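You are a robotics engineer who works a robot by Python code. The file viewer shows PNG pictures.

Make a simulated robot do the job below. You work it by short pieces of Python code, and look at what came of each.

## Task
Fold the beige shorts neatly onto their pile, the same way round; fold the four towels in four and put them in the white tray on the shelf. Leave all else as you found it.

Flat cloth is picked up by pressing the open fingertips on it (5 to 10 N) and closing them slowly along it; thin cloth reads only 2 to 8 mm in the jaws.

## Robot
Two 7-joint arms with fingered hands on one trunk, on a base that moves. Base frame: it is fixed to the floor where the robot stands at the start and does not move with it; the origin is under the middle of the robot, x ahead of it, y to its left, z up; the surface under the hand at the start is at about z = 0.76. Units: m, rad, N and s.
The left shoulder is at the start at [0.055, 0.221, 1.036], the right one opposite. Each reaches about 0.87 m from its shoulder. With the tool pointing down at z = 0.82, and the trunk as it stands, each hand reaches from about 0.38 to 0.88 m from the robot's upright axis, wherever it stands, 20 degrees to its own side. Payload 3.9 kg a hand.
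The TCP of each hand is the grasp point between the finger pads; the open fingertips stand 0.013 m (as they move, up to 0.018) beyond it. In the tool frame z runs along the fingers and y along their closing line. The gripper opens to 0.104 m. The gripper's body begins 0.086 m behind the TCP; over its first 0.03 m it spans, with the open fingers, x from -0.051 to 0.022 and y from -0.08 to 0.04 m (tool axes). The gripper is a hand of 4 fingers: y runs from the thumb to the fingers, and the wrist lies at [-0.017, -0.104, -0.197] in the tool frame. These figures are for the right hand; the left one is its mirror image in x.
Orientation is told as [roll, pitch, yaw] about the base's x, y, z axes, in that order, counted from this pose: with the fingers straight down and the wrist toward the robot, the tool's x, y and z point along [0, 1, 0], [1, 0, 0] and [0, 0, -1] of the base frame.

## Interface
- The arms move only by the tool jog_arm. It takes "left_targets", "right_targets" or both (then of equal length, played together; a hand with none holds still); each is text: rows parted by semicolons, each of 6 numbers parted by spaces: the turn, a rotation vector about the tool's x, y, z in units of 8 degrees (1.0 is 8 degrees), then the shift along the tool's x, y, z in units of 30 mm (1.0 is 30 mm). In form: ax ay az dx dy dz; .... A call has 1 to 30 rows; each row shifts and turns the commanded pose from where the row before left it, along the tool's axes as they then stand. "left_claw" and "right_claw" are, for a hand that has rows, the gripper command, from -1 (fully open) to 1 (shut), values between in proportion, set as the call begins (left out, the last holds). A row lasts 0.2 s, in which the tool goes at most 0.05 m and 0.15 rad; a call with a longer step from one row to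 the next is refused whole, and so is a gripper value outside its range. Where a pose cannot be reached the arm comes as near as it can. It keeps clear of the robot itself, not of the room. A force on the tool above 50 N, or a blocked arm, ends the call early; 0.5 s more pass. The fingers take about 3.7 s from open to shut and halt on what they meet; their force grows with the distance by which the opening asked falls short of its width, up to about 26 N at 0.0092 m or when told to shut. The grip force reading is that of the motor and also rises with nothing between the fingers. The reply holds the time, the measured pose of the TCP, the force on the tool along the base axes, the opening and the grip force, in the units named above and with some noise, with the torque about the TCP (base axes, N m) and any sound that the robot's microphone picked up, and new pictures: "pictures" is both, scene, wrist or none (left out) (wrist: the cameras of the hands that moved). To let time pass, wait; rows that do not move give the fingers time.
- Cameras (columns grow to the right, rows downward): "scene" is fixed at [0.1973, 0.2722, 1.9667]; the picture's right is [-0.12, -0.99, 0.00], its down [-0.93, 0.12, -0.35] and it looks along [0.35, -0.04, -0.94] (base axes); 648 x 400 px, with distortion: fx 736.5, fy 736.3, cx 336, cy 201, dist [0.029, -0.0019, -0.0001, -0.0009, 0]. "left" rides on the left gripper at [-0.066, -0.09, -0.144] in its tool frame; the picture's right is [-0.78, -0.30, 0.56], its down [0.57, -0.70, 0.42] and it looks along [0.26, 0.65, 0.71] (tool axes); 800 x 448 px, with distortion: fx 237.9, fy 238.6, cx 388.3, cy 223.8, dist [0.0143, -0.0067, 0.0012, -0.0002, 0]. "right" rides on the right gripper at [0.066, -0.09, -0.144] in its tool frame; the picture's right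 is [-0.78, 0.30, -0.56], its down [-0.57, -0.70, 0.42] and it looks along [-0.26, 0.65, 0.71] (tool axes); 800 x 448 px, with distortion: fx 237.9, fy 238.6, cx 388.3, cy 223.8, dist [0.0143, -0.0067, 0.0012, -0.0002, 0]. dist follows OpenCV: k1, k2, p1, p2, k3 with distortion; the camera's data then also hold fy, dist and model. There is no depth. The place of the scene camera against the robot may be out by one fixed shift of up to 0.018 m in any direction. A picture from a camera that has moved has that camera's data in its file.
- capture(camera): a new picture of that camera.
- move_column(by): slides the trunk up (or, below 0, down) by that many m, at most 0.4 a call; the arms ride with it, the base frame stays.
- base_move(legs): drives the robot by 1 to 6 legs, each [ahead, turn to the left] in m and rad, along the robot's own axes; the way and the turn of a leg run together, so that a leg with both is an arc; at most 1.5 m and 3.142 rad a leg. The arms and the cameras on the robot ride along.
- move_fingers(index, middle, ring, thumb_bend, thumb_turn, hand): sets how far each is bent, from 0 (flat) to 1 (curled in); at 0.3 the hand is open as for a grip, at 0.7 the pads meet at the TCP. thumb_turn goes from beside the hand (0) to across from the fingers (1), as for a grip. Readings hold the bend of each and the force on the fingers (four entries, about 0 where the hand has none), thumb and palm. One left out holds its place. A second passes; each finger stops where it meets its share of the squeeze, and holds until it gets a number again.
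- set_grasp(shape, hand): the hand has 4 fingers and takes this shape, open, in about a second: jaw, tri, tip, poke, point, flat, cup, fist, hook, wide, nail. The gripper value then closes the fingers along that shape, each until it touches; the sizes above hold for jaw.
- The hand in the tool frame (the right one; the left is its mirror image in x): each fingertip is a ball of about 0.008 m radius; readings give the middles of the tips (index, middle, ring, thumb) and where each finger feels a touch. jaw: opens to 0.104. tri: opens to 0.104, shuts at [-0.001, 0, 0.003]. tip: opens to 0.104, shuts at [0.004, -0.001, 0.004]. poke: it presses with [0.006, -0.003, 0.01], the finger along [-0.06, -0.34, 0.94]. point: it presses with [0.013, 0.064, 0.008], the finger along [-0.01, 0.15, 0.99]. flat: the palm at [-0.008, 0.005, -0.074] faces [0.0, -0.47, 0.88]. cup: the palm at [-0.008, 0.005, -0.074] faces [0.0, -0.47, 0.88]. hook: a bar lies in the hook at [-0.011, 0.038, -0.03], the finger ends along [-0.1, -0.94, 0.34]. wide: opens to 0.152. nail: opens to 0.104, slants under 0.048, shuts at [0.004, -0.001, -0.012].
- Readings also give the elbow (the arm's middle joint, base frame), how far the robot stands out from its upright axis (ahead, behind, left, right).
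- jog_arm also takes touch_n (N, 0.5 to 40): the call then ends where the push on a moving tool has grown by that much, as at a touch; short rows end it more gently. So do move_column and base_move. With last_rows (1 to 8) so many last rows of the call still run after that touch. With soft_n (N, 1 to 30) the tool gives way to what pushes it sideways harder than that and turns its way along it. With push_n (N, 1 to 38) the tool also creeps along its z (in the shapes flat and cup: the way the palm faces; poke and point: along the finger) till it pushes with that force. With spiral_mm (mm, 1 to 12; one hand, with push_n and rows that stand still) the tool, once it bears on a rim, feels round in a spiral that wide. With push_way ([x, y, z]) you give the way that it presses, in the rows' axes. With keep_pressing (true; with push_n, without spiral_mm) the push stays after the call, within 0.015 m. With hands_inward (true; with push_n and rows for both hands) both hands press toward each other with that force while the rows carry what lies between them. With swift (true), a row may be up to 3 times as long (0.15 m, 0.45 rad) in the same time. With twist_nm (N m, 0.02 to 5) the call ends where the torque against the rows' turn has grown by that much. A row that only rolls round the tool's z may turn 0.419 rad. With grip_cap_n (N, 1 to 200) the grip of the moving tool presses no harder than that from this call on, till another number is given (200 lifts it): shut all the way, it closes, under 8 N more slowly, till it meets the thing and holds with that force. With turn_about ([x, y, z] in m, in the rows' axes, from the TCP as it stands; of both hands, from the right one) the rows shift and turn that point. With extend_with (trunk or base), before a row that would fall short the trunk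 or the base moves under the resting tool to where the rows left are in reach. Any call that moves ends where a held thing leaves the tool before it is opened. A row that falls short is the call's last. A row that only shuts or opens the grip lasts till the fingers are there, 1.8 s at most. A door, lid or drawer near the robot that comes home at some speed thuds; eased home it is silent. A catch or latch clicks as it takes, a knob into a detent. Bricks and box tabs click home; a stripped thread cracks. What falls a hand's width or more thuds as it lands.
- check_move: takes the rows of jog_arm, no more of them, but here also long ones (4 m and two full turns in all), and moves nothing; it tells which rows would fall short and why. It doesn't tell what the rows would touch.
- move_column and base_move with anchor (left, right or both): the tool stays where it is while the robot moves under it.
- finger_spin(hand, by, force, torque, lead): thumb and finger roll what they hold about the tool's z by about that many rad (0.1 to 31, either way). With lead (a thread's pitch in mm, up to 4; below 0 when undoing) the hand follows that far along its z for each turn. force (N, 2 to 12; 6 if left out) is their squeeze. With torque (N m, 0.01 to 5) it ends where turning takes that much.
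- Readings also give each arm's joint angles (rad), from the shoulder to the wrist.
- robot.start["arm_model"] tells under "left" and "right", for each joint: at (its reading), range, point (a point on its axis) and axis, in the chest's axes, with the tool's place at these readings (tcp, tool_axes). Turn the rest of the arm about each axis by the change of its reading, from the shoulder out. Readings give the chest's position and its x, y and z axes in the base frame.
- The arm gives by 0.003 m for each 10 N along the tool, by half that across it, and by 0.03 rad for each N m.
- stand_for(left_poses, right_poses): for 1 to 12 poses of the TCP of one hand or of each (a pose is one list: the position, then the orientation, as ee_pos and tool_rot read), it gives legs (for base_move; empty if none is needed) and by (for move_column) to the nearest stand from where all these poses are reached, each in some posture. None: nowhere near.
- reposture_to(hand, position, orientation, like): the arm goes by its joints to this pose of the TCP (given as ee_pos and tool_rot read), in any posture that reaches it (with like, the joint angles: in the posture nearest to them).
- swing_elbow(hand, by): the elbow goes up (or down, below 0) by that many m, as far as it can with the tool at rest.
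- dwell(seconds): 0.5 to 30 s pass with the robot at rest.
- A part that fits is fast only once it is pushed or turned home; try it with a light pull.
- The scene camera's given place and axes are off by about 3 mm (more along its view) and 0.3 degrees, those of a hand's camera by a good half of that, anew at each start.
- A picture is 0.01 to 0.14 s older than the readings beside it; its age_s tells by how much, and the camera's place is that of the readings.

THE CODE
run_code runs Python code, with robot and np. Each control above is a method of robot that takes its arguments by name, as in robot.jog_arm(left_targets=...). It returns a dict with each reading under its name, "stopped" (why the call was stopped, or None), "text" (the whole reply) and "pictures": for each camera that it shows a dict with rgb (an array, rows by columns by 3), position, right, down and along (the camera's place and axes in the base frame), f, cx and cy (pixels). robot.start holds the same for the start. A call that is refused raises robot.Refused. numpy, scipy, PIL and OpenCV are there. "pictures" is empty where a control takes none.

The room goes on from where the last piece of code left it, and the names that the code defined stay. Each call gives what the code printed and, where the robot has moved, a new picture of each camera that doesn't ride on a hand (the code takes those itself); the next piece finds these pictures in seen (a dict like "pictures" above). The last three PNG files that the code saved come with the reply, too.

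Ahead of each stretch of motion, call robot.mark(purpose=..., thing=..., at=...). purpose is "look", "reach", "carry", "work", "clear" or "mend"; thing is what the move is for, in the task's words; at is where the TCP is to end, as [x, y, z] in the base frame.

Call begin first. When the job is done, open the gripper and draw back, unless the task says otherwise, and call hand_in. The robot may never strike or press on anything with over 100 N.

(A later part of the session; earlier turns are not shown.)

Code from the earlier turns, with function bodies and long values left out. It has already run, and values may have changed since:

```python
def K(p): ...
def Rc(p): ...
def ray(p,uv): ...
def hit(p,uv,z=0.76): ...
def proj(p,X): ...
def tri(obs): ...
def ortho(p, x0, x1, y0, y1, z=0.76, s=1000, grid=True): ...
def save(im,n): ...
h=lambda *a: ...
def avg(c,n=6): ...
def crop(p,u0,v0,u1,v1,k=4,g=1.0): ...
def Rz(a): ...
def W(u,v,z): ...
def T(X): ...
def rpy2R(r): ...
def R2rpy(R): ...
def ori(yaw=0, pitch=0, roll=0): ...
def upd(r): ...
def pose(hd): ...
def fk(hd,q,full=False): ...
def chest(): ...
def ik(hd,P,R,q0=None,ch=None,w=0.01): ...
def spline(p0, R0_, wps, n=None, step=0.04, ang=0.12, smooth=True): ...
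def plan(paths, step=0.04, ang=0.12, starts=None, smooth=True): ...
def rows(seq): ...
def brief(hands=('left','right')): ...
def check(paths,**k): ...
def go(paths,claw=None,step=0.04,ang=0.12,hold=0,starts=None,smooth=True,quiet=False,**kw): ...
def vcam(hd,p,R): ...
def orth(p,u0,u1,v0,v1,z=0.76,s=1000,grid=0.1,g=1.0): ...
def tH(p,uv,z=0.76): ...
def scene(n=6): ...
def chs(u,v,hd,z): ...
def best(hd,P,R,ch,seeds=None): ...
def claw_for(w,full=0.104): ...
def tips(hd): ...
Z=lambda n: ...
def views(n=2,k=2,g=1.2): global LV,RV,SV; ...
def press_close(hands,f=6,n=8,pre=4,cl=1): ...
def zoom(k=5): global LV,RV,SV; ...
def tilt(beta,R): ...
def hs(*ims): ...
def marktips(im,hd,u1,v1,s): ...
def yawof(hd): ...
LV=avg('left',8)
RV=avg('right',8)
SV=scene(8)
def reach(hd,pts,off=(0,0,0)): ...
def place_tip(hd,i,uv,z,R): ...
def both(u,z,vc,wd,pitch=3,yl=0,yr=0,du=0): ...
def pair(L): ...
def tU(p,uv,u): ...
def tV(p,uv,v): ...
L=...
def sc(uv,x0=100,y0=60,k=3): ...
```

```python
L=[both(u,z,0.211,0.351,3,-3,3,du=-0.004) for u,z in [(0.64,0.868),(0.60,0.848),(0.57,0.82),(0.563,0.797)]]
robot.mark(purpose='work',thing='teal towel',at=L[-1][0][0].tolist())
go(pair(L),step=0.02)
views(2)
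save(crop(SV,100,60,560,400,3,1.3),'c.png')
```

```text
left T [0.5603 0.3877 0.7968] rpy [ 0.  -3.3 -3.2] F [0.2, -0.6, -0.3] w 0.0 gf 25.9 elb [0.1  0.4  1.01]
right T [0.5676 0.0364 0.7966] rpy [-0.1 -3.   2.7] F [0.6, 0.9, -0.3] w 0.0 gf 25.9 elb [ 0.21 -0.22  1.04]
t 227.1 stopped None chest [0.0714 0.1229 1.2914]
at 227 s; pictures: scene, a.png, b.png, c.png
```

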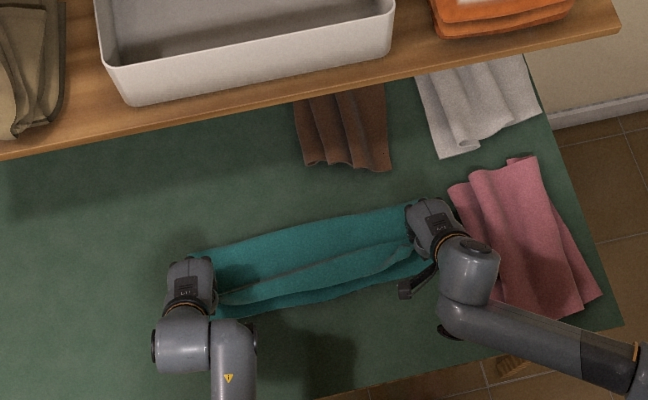

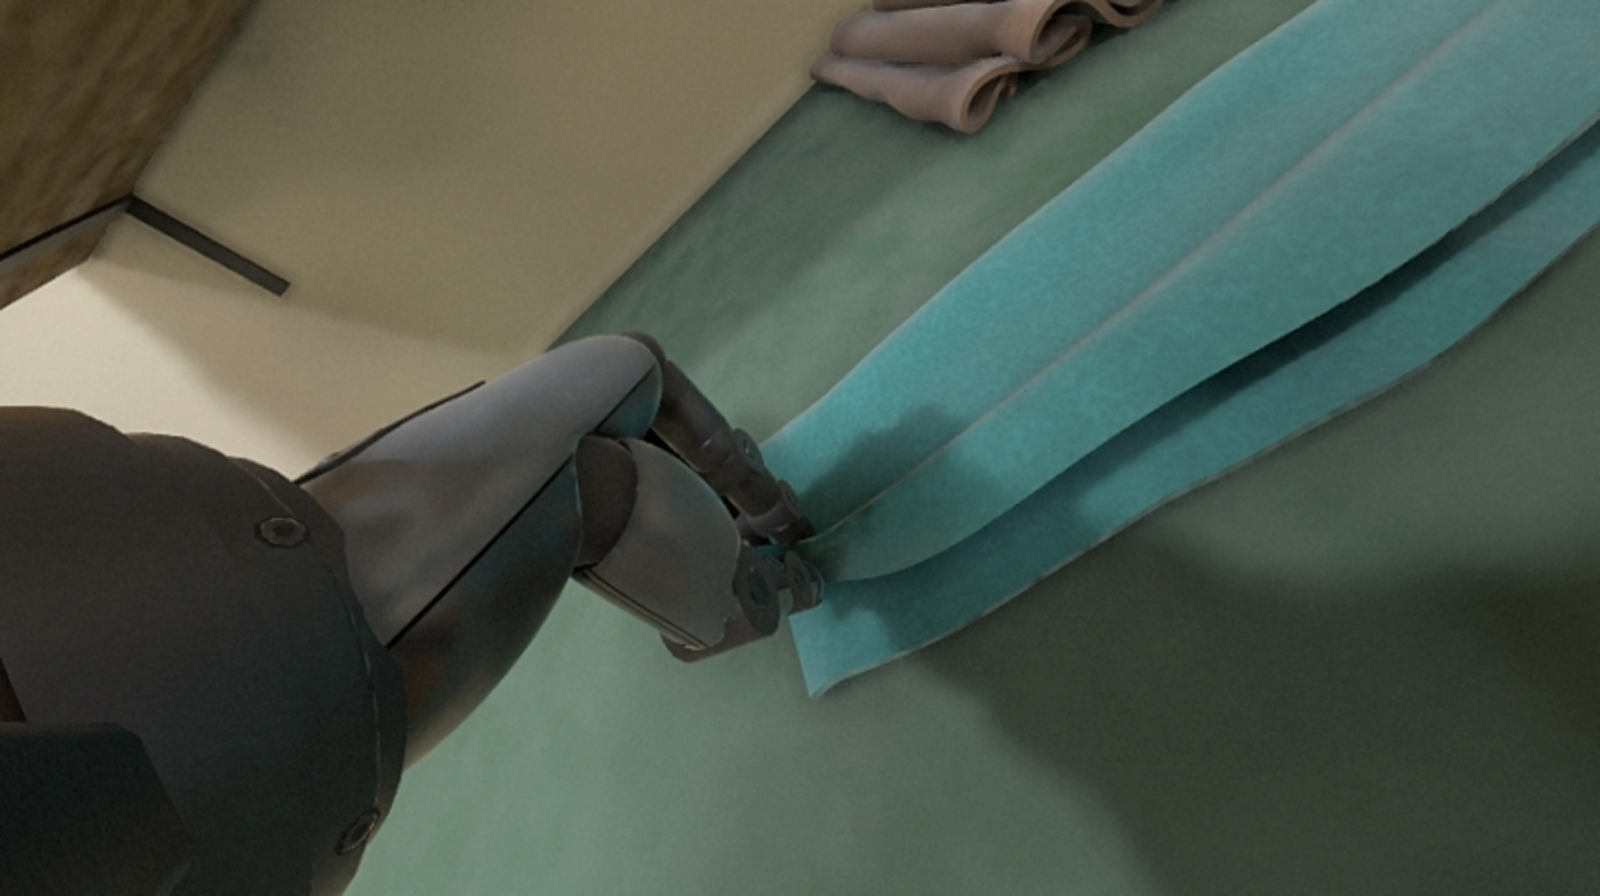

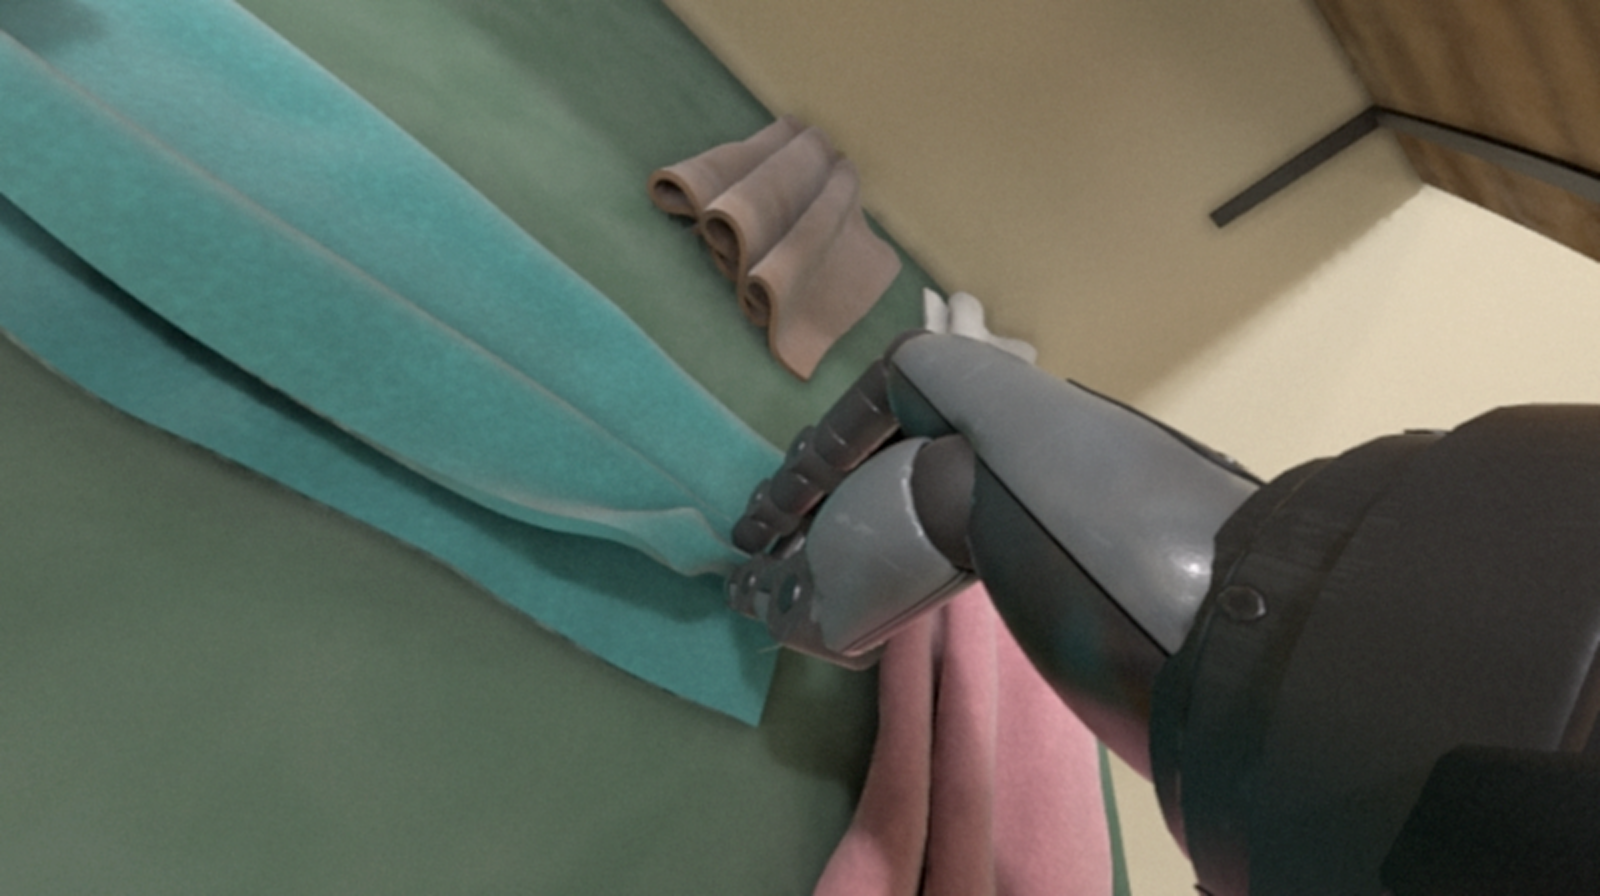

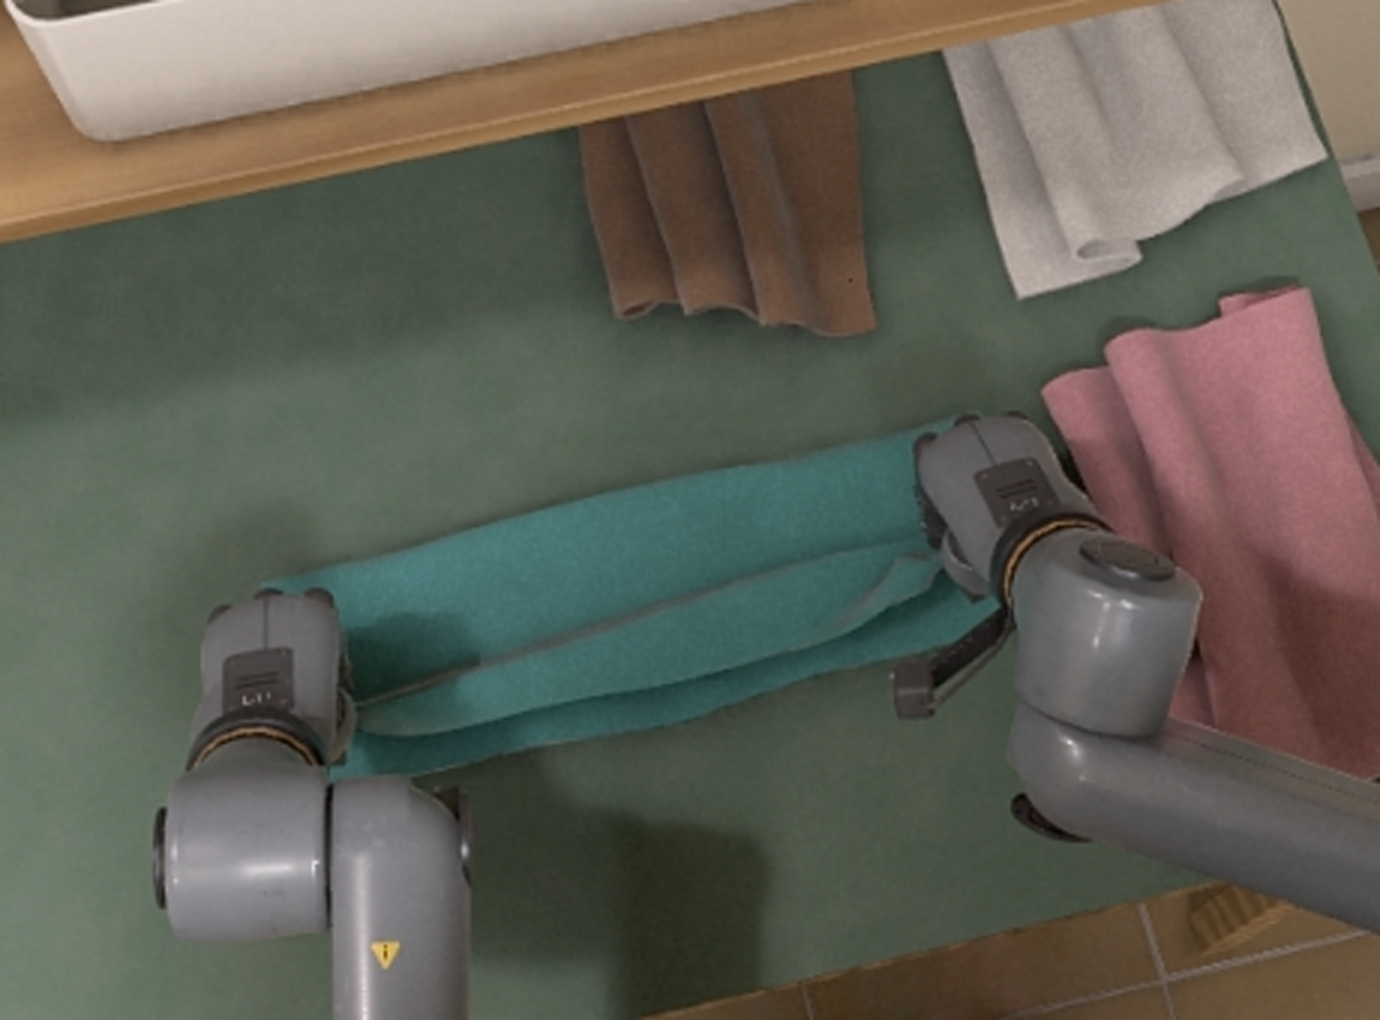

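```python
L=[both(0.556,0.783,0.211,0.351,3,-3,3,du=-0.004)]
robot.mark(purpose='work',thing='teal towel',at=L[-1][0][0].tolist())
go(pair(L),step=0.01,quiet=True)
L=[both(0.538,0.783,0.211,0.351,3,-3,3,du=-0.004)]
robot.mark(purpose='clear',thing='teal towel',at=both(0.48,0.83,0.211,0.351)[0][0].tolist())
go(pair(L),step=0.003,claw={'left':claw_for(0.04),'right':claw_for(0.04)})
L=[both(u,z,0.211,0.351,3,-3,3,du=-0.004) for u,z in [(0.505,0.784),(0.485,0.795),(0.475,0.83)]]
go(pair(L),step=0.02)
views(3)
save(orth(SV,0.33,0.95,-0.32,0.55,0.765,1100,0.05,1.2),'c.png')
```

```text
left T [0.5342 0.386  0.7827] rpy [-0.4 -3.2 -2.6] F [-0.3, 0.5, -0.7] w 0.04 gf 0.2 elb [0.07 0.4  1.01]
right T [0.5432 0.0341 0.7826] rpy [-0.  -3.1  3.2] F [1.0, -0.1, 0.8] w 0.0394 gf 0.0 elb [ 0.19 -0.23  1.03]
t 229.6 stopped None chest [0.0713 0.1227 1.2907]
left T [0.4718 0.3866 0.8311] rpy [ 0.2 -3.2 -3.2] F [0.0, 0.2, -0.7] w 0.04 gf 0.1 elb [0.01 0.41 1.03]
right T [0.4787 0.0364 0.8293] rpy [ 0.  -3.1  2.7] F [0.6, -0.5, -0.3] w 0.0394 gf 0.1 elb [ 0.14 -0.25  1.04]
t 231.1 stopped None chest [0.0713 0.1229 1.2909]
at 231 s; pictures: scene, a.png, b.png, c.png
```

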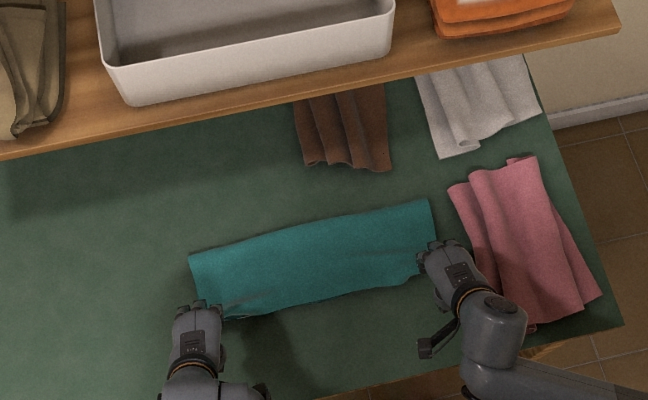

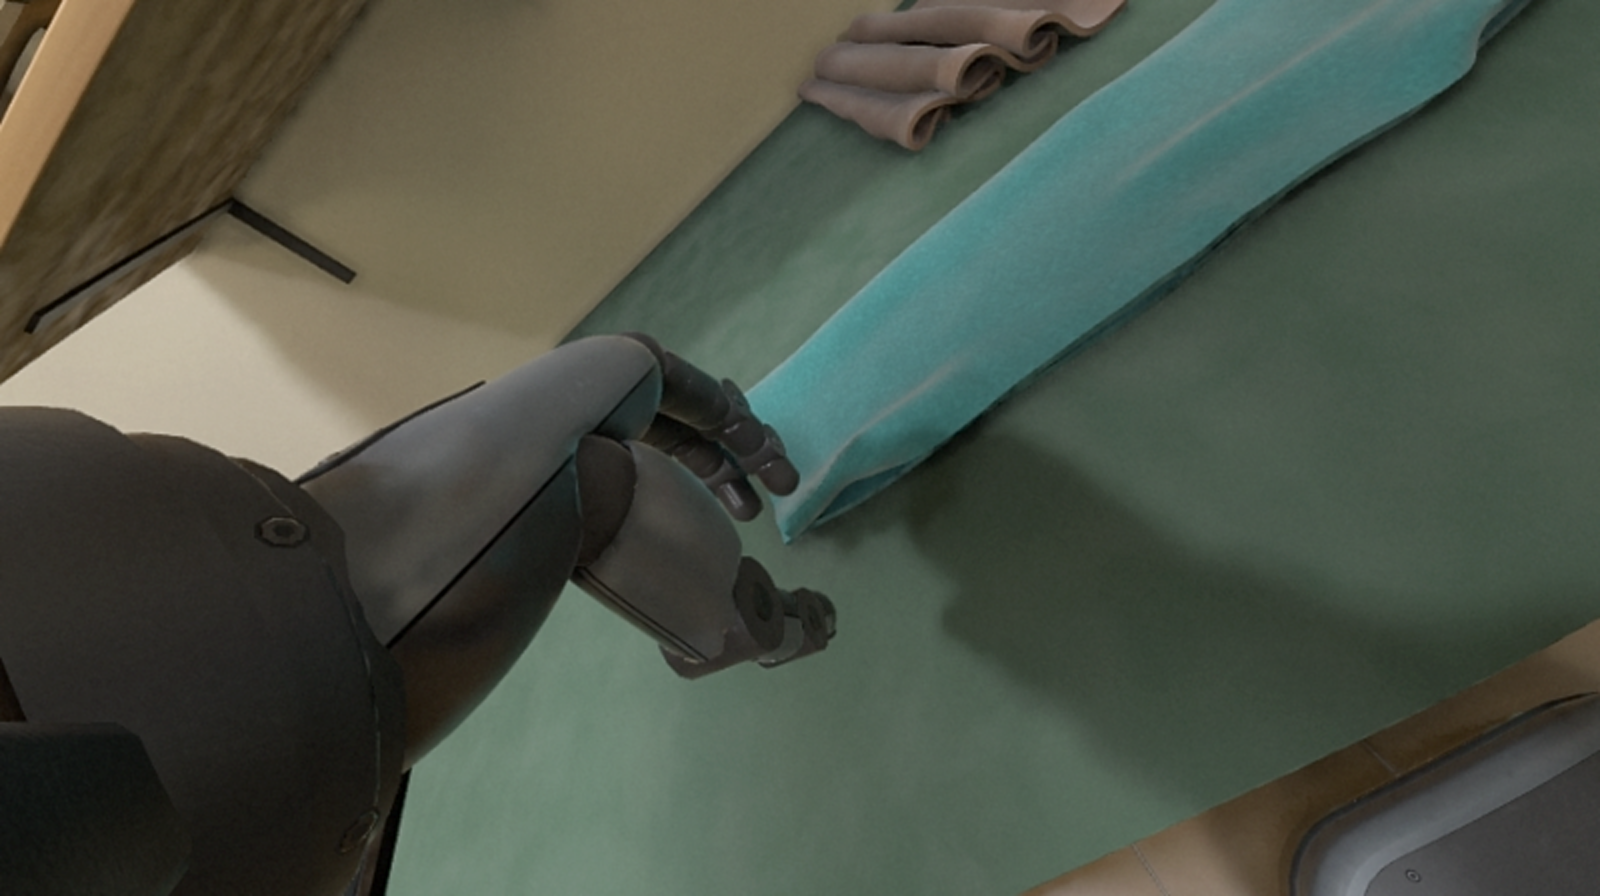

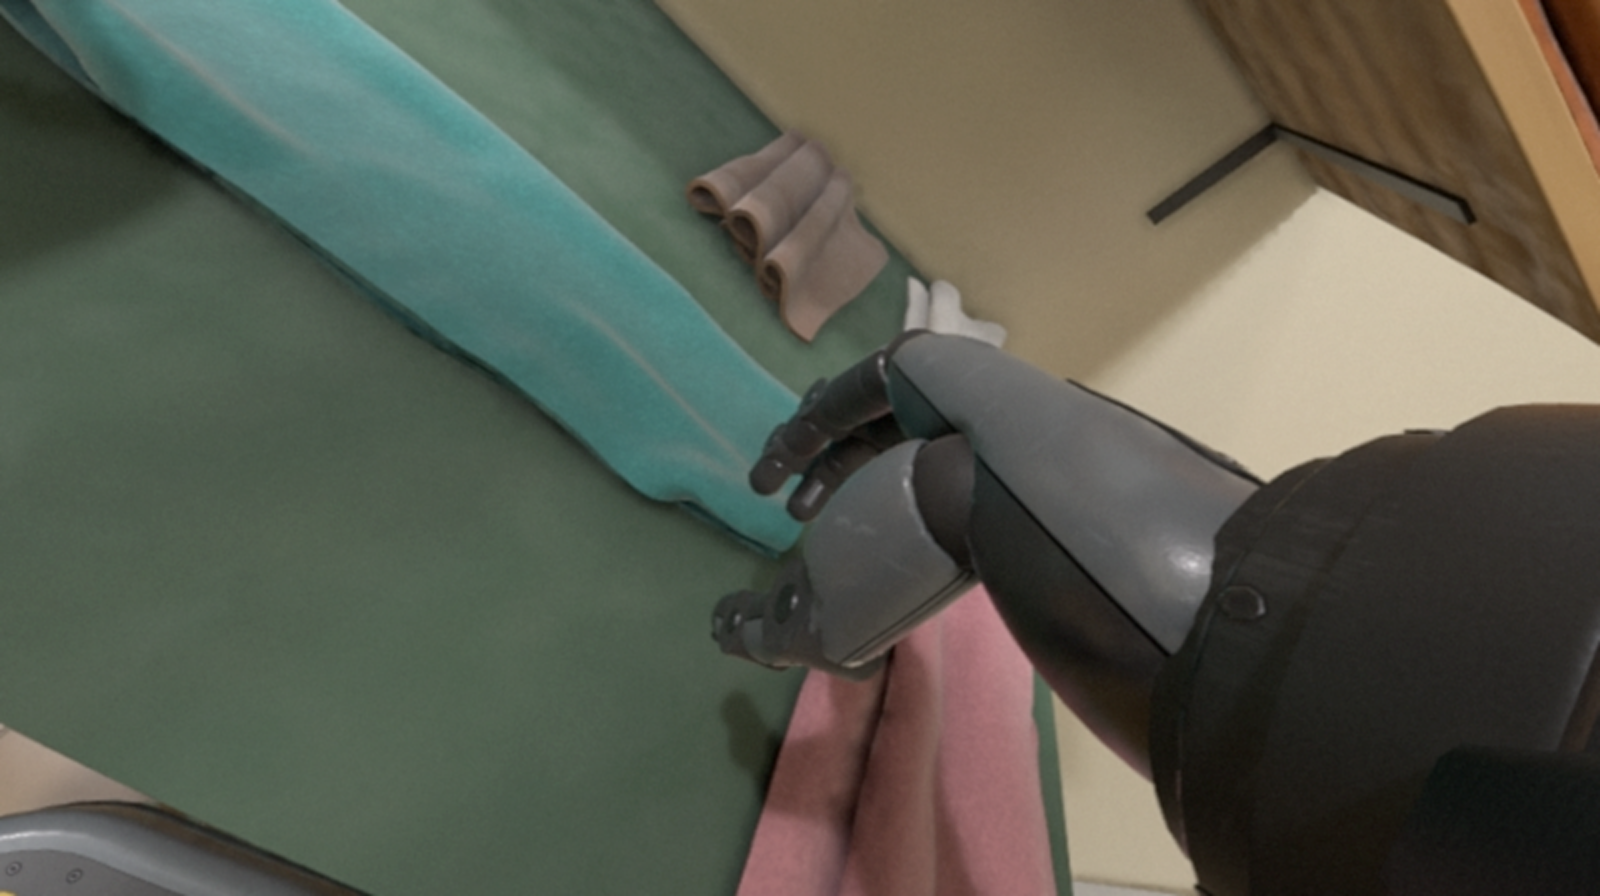

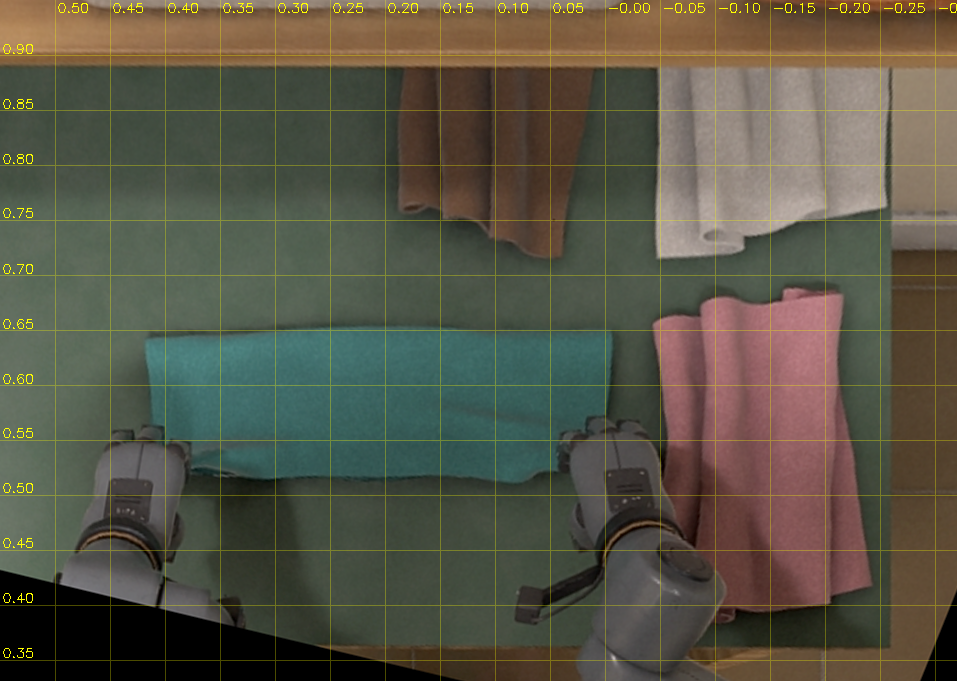

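```python
for uv in [(787,543),(772,505),(745,395)]: print('L',uv,tH(LV,h(*uv),0.765).round(3))
for uv in [(780,556),(800,535)]: print('R',uv,tH(RV,h(*uv),0.763).round(3))
RF=ori(85,-4)
P={'right':[(W(0.51,0.12,0.85),ori(30,0)),(W(0.565,0.30,0.84),ori(72,-3)),(W(0.577,0.385,0.805),RF)],
   'left':[(W(0.49,0.48,0.85),ori(-25,3)),(W(0.53,0.56,0.855),ori(-60,3)),(W(0.55,0.575,0.85),ori(-75,3))]}
check(P,step=0.035,ang=0.13)
```

```text
L (787, 543) [0.519 0.413 0.765]
L (772, 505) [0.547 0.413 0.765]
L (745, 395) [0.647 0.4   0.765]
R (780, 556) [ 0.524 -0.001  0.763]
R (800, 535) [ 0.544 -0.008  0.763]
12 rows: right hand would fall short: row 12 (row 12: the arm is stretched; short by 0.006 m and 0.017 rad; the last pose is in reach with the trunk moved by -0.15 m; with extend_with the robot looks for a place from which the rows are in reach)
left fingertips at the last pose, as now bent (base frame): [[0.486, 0.602, 0.846], [0.505, 0.608, 0.846], [0.525, 0.616, 0.849], [0.474, 0.658, 0.844]]
right fingertips at the last pose, as now bent (base frame): [[0.522, 0.473, 0.798], [0.542, 0.473, 0.798], [0.562, 0.474, 0.802], [0.532, 0.416, 0.803]]
at 231 s; pictures: scene
```

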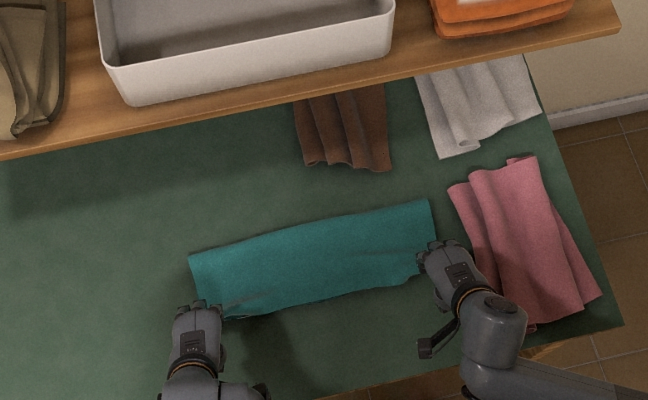

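```python
LF=ori(-87,-4)
P={'left':[(W(0.51,0.30,0.85),ori(-30,0)),(W(0.565,0.11,0.84),ori(-72,-3)),(W(0.581,0.026,0.805),LF)],
   'right':[(W(0.49,-0.07,0.855),ori(25,3)),(W(0.52,-0.155,0.86),ori(60,3)),(W(0.535,-0.17,0.86),ori(75,3))]}
P2={k:v+[(v[-1][0]-np.array([0,0,0.033 if k=='left' else 0]),v[-1][1])] for k,v in P.items()}
r=check(P2,step=0.035,ang=0.13)
if 'every row' in r['text']:
    robot.mark(purpose='reach',thing='teal towel',at=W(0.581,0.024,0.773).tolist())
    go(P,claw={'left':claw_for(0.055),'right':claw_for(0.05)},step=0.035,ang=0.13)
    views(3)
    print(tips('left').round(3))
```

```text
13 rows: every row is in reach
left fingertips at the last pose, as now bent (base frame): [[0.57, 0.06, 0.765], [0.589, 0.062, 0.765], [0.61, 0.066, 0.768], [0.57, 0.117, 0.77]]
right fingertips at the last pose, as now bent (base frame): [[0.546, -0.082, 0.858], [0.566, -0.085, 0.858], [0.586, -0.088, 0.862], [0.546, -0.139, 0.856]]
left T [0.5813 0.0258 0.8038] rpy [ -0.1   3.9 -86.7] F [-0.2, 0.2, -0.5] w 0.0528 gf 0.1 elb [0.34 0.35 1.07]
right T [ 0.5361 -0.1699  0.8598] rpy [ 0.2 -2.9 75.2] F [0.4, 0.0, -0.5] w 0.0481 gf 0.1 elb [ 0.27 -0.37  1.28]
t 234.9 stopped None chest [0.0711 0.1227 1.2913]
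[[ 0.573 -0.01   0.798]
 [ 0.595 -0.009  0.797]
 [ 0.616 -0.008  0.801]
 [ 0.58   0.061  0.804]]
at 235 s; pictures: scene, a.png, b.png
```

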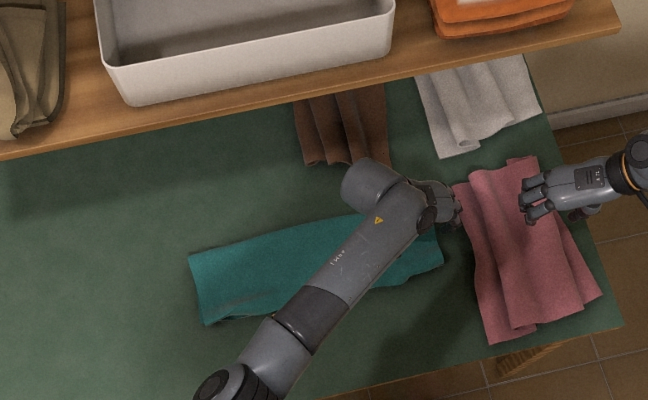

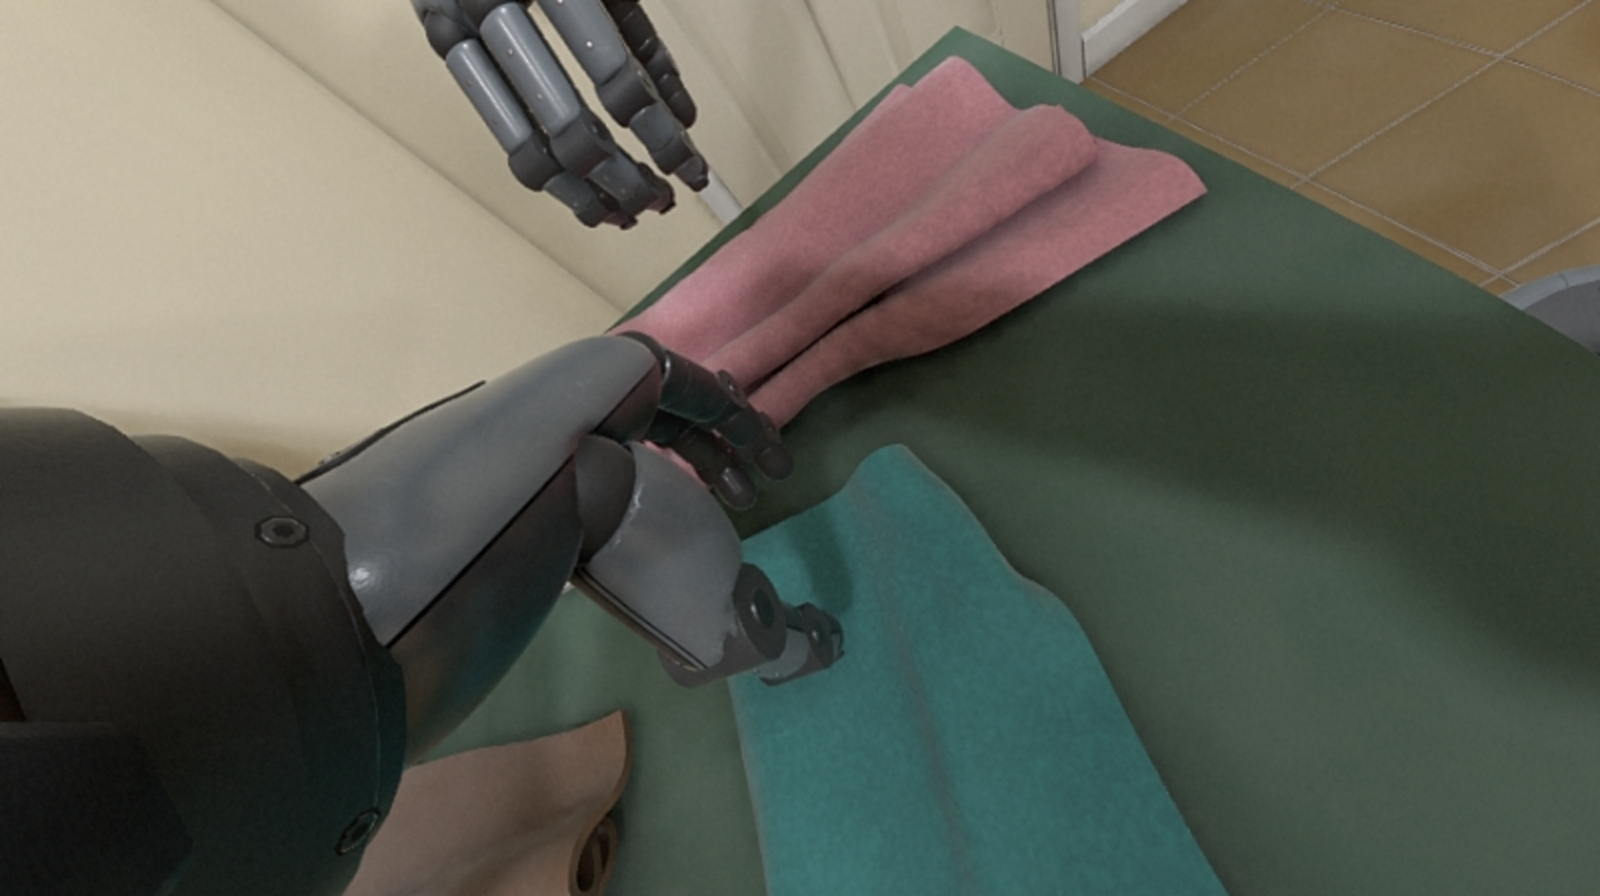

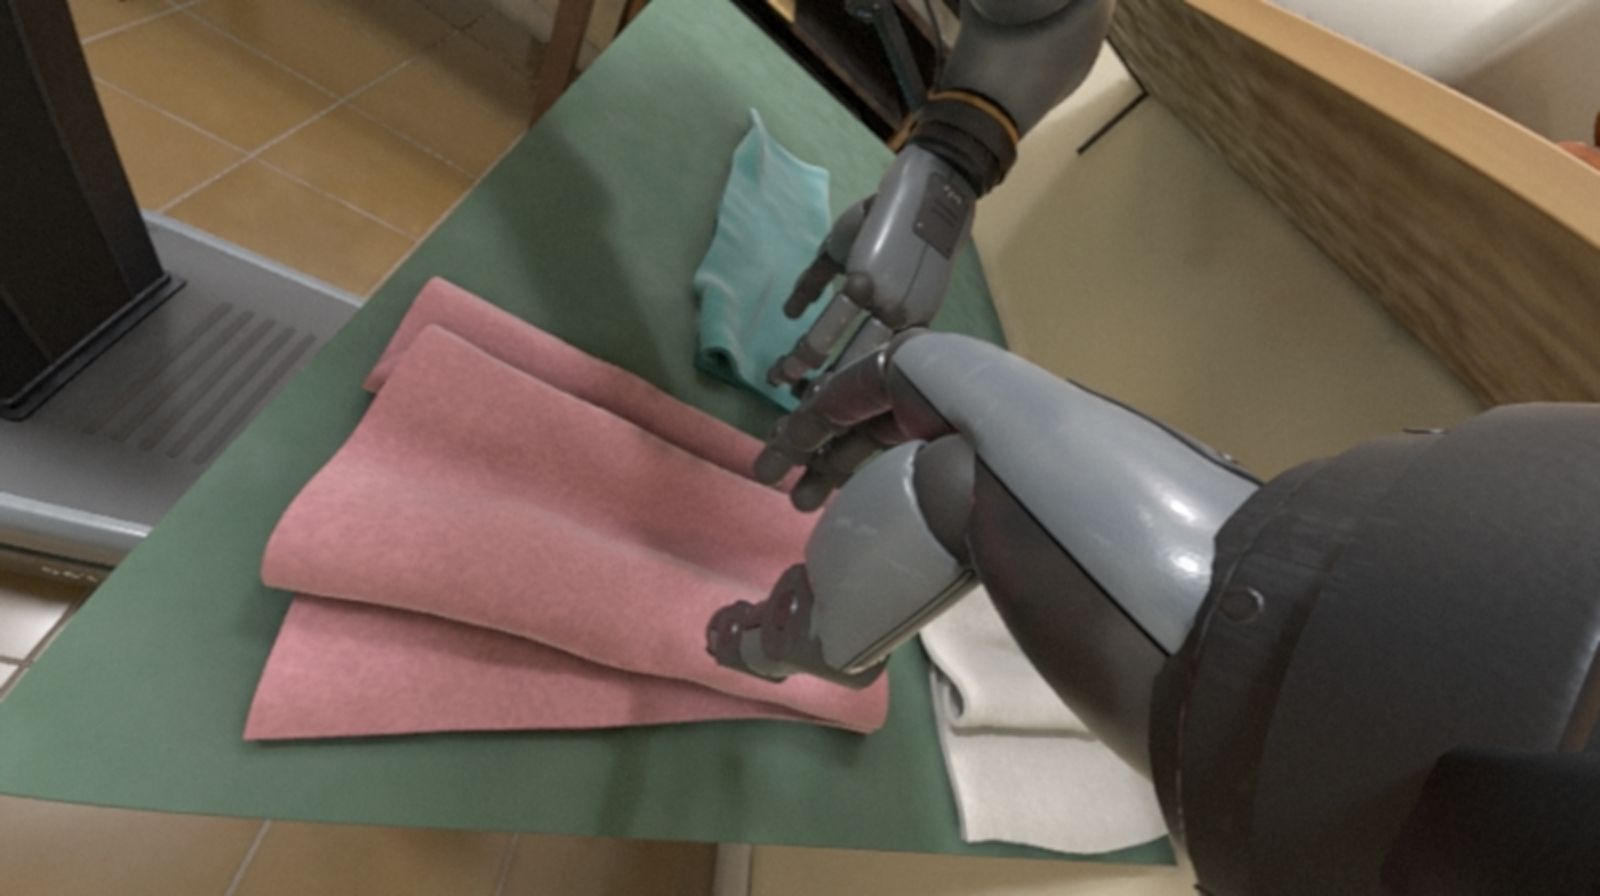

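```python
save(hs(crop(RV,330,120,430,220,7,1.6),crop(LV,360,200,480,300,7,1.6)),'a.png')
for uv in [(745,540),(800,515),(845,487),(895,445),(730,680),(1050,595)]: print('L',uv,tH(LV,h(*uv),0.766).round(3))
for uv in [(697,365),(735,380),(790,408)]: print('R',uv,tH(RV,h(*uv),0.761).round(3))
```

```text
L (745, 540) [ 0.617 -0.005  0.766]
L (800, 515) [ 0.585 -0.001  0.766]
L (845, 487) [ 0.56  -0.001  0.766]
L (895, 445) [ 0.531 -0.006  0.766]
L (730, 680) [0.644 0.051 0.766]
L (1050, 595) [0.512 0.073 0.766]
R (697, 365) [ 0.526 -0.     0.761]
R (735, 380) [0.557 0.004 0.761]
R (790, 408) [0.608 0.004 0.761]
at 235 s; pictures: a.png
```

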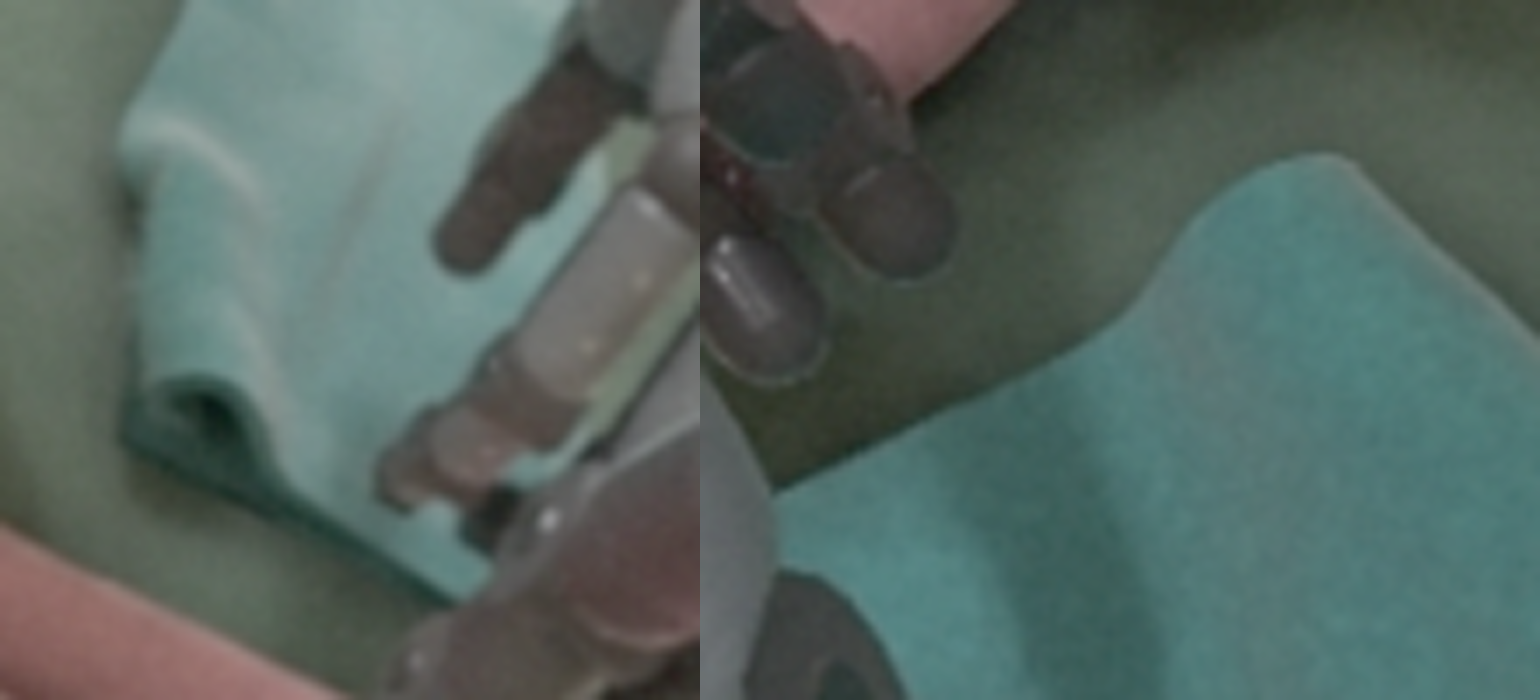

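```python
go({'left':[(W(0.583,0.025,0.778),LF)]},step=0.014)
press_close(['left'],f=6,n=6,pre=4)
views(3)
save(hs(crop(RV,330,120,450,240,6,1.6),crop(LV,350,200,490,320,6,1.6)),'c.png')
```

```text
left T [0.583  0.0248 0.7777] rpy [ -0.1   3.9 -87.3] F [-0.1, 0.1, -0.3] w 0.0528 gf 0.1 elb [0.34 0.33 1.07]
t 235.8 stopped None chest [0.0713 0.1227 1.2913]
left T [0.5832 0.0238 0.7713] rpy [ -0.    3.8 -87.3] F [-1.1, 0.8, 6.4] w 0.0548 gf 0.1 elb [0.34 0.33 1.07]
t 237.2 stopped None chest [0.0706 0.1228 1.2914]
left T [0.5832 0.0268 0.7713] rpy [ -0.    4.3 -87.2] F [-1.6, 4.7, 6.4] w 0.0 gf 25.8 elb [0.34 0.33 1.07]
t 241.8 stopped None chest [0.0703 0.1234 1.2914]
left [[0.577, 0.029, 0.769], [0.594, 0.029, 0.768], [0.612, 0.028, 0.771], [0.582, 0.05, 0.77]]
at 242 s; pictures: scene, a.png, b.png, c.png
```

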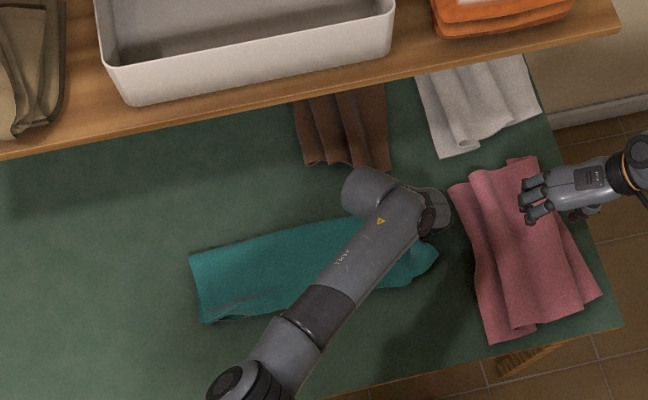

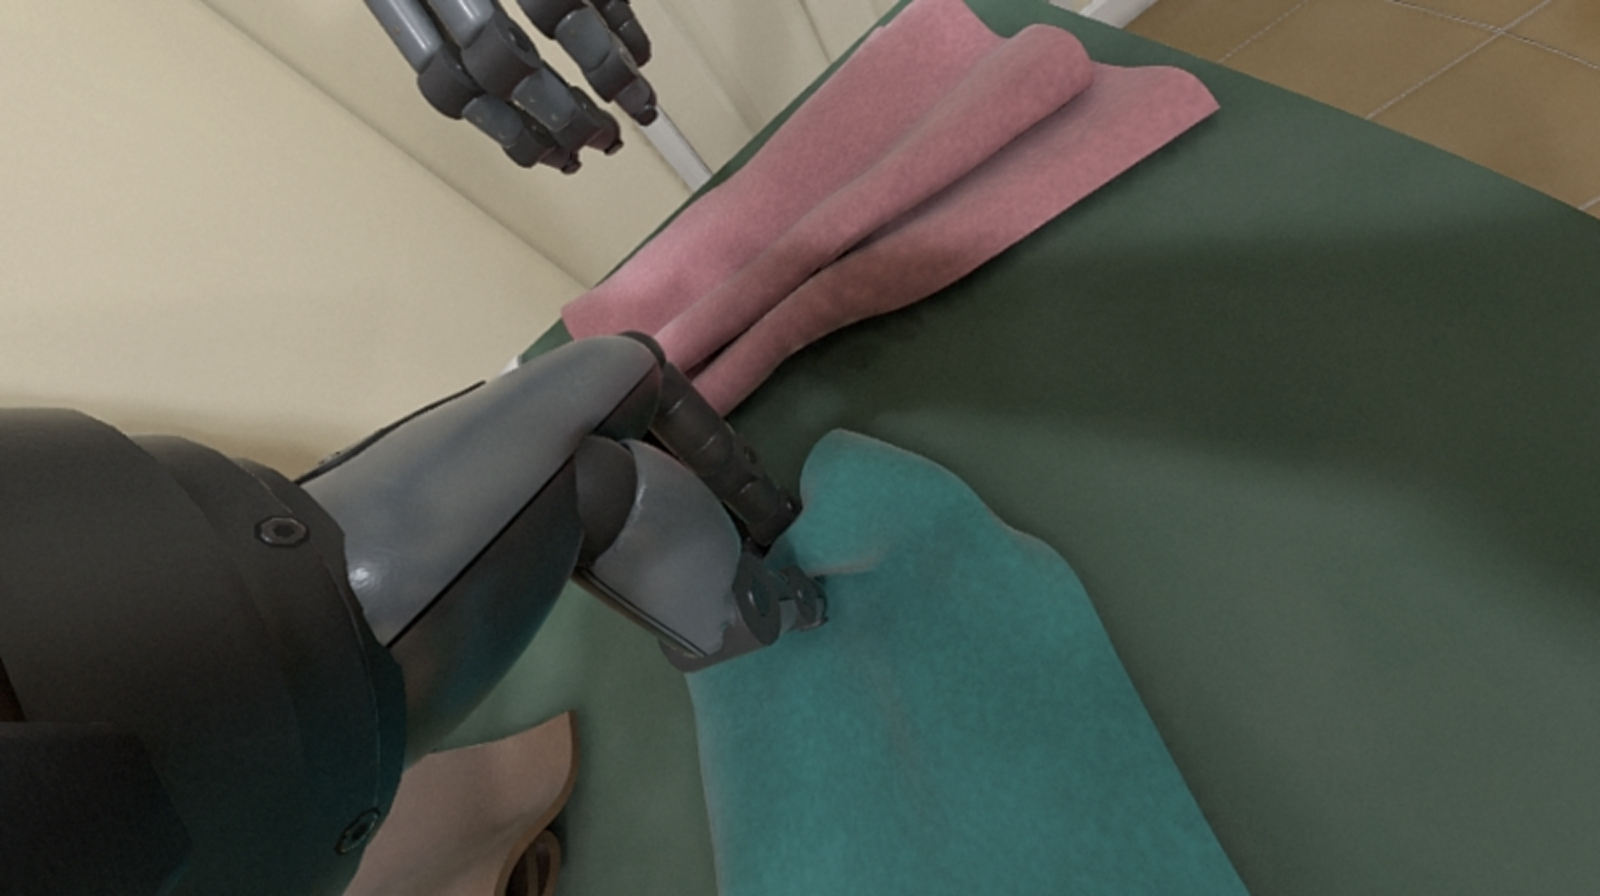

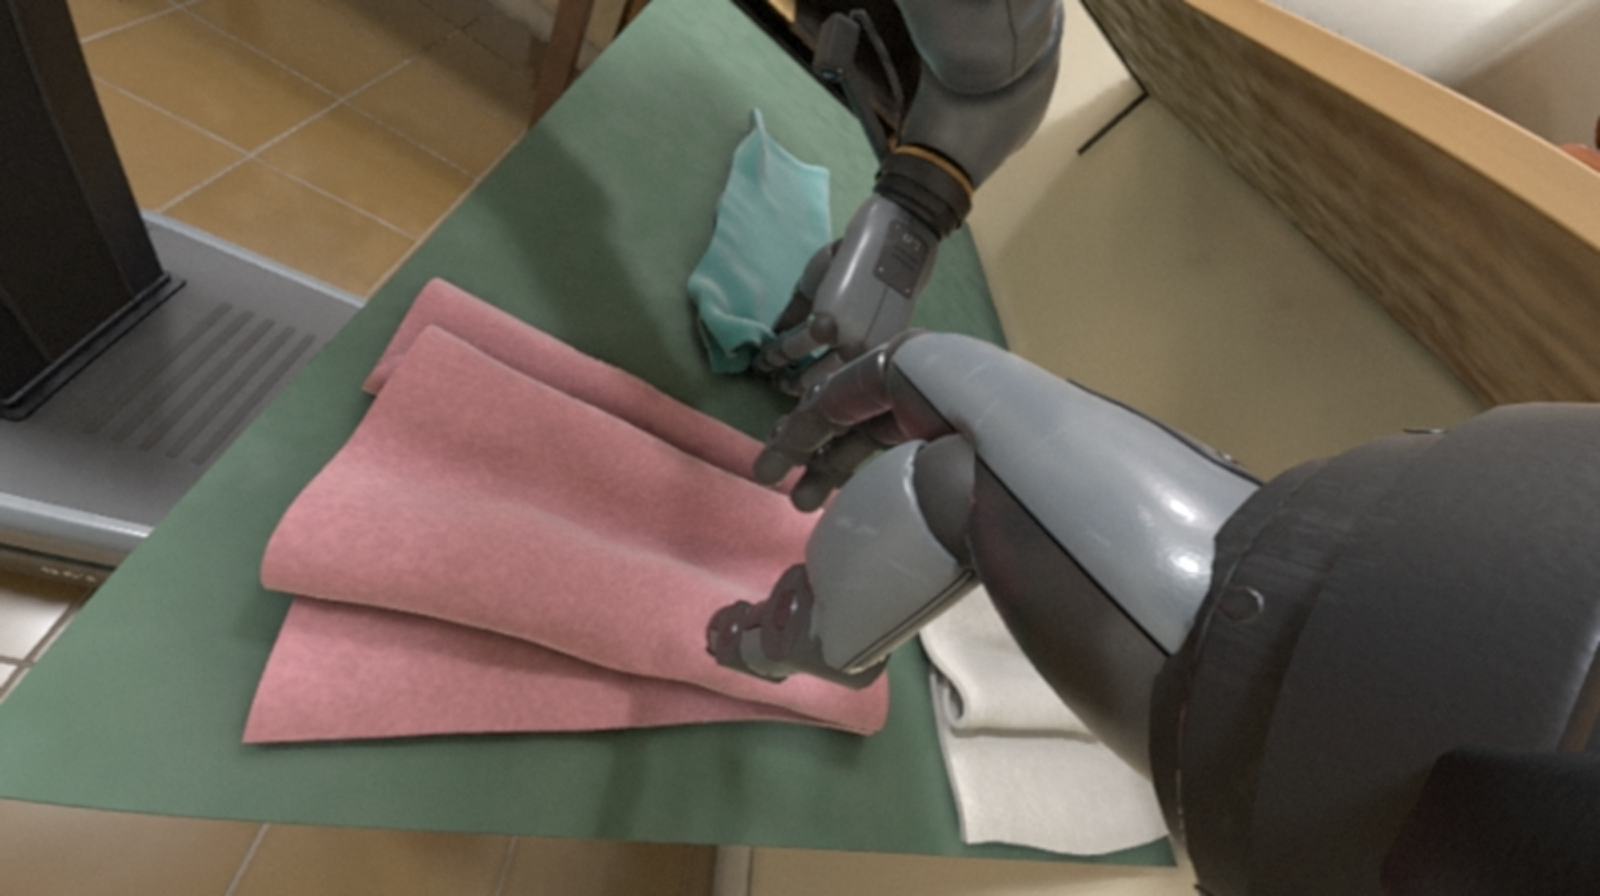

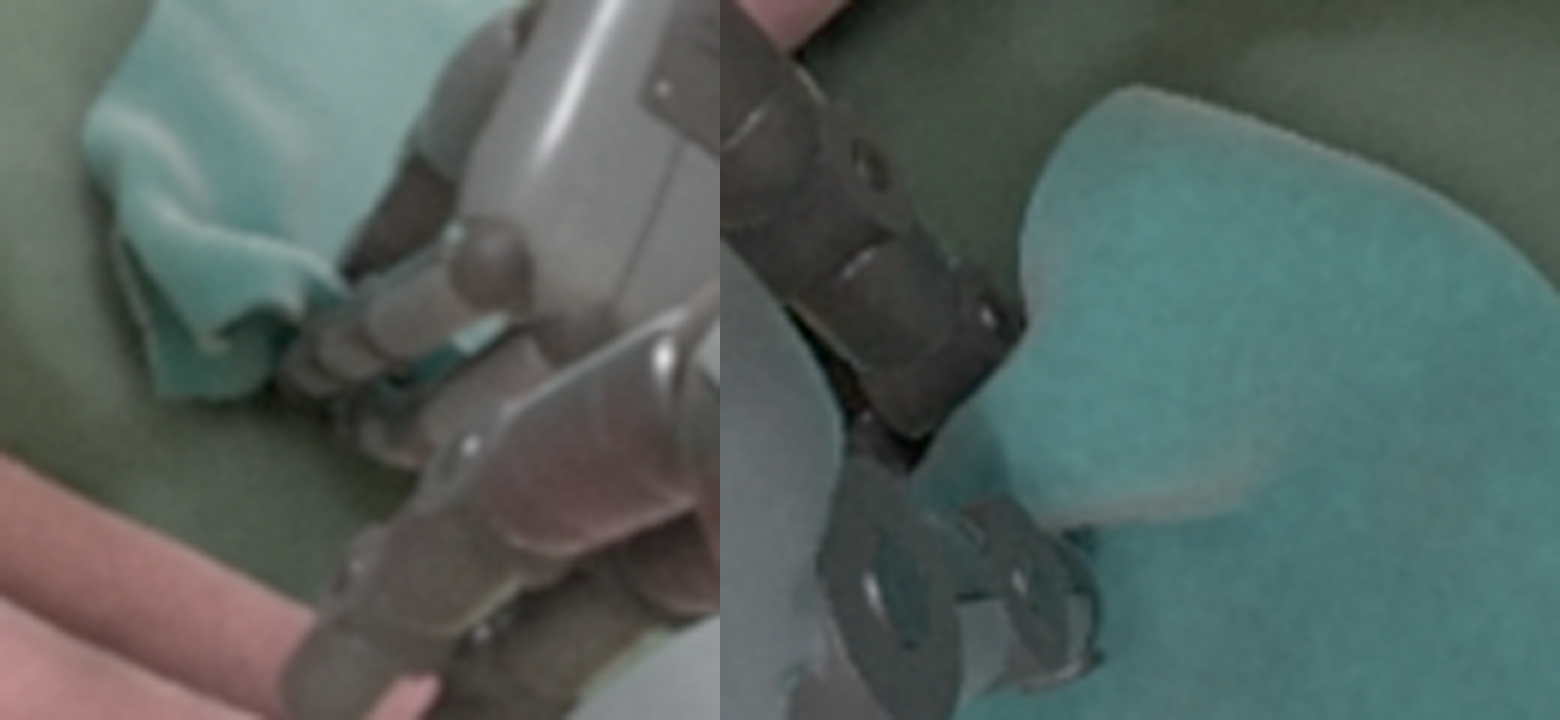

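```python
robot.mark(purpose='work',thing='teal towel',at=W(0.583,0.37,0.785).tolist())
go({'left':[(W(0.583,0.035,0.80),ori(-88,-2)),(W(0.583,0.07,0.845),ori(-89,3)),(W(0.583,0.11,0.88),ori(-90,8))]},step=0.025)
views(2)
save(hs(crop(RV,300,60,480,240,4,1.6),crop(LV,340,180,520,360,4,1.6)),'c.png')
```

```text
left T [0.5829 0.1091 0.8771] rpy [ -0.1  -8.2 -89.9] F [-0.3, 0.3, -0.5] w 0.0 gf 26.1 elb [0.31 0.44 1.07]
t 243.9 stopped None chest [0.0713 0.1228 1.2913]
at 244 s; pictures: scene, a.png, b.png, c.png
```

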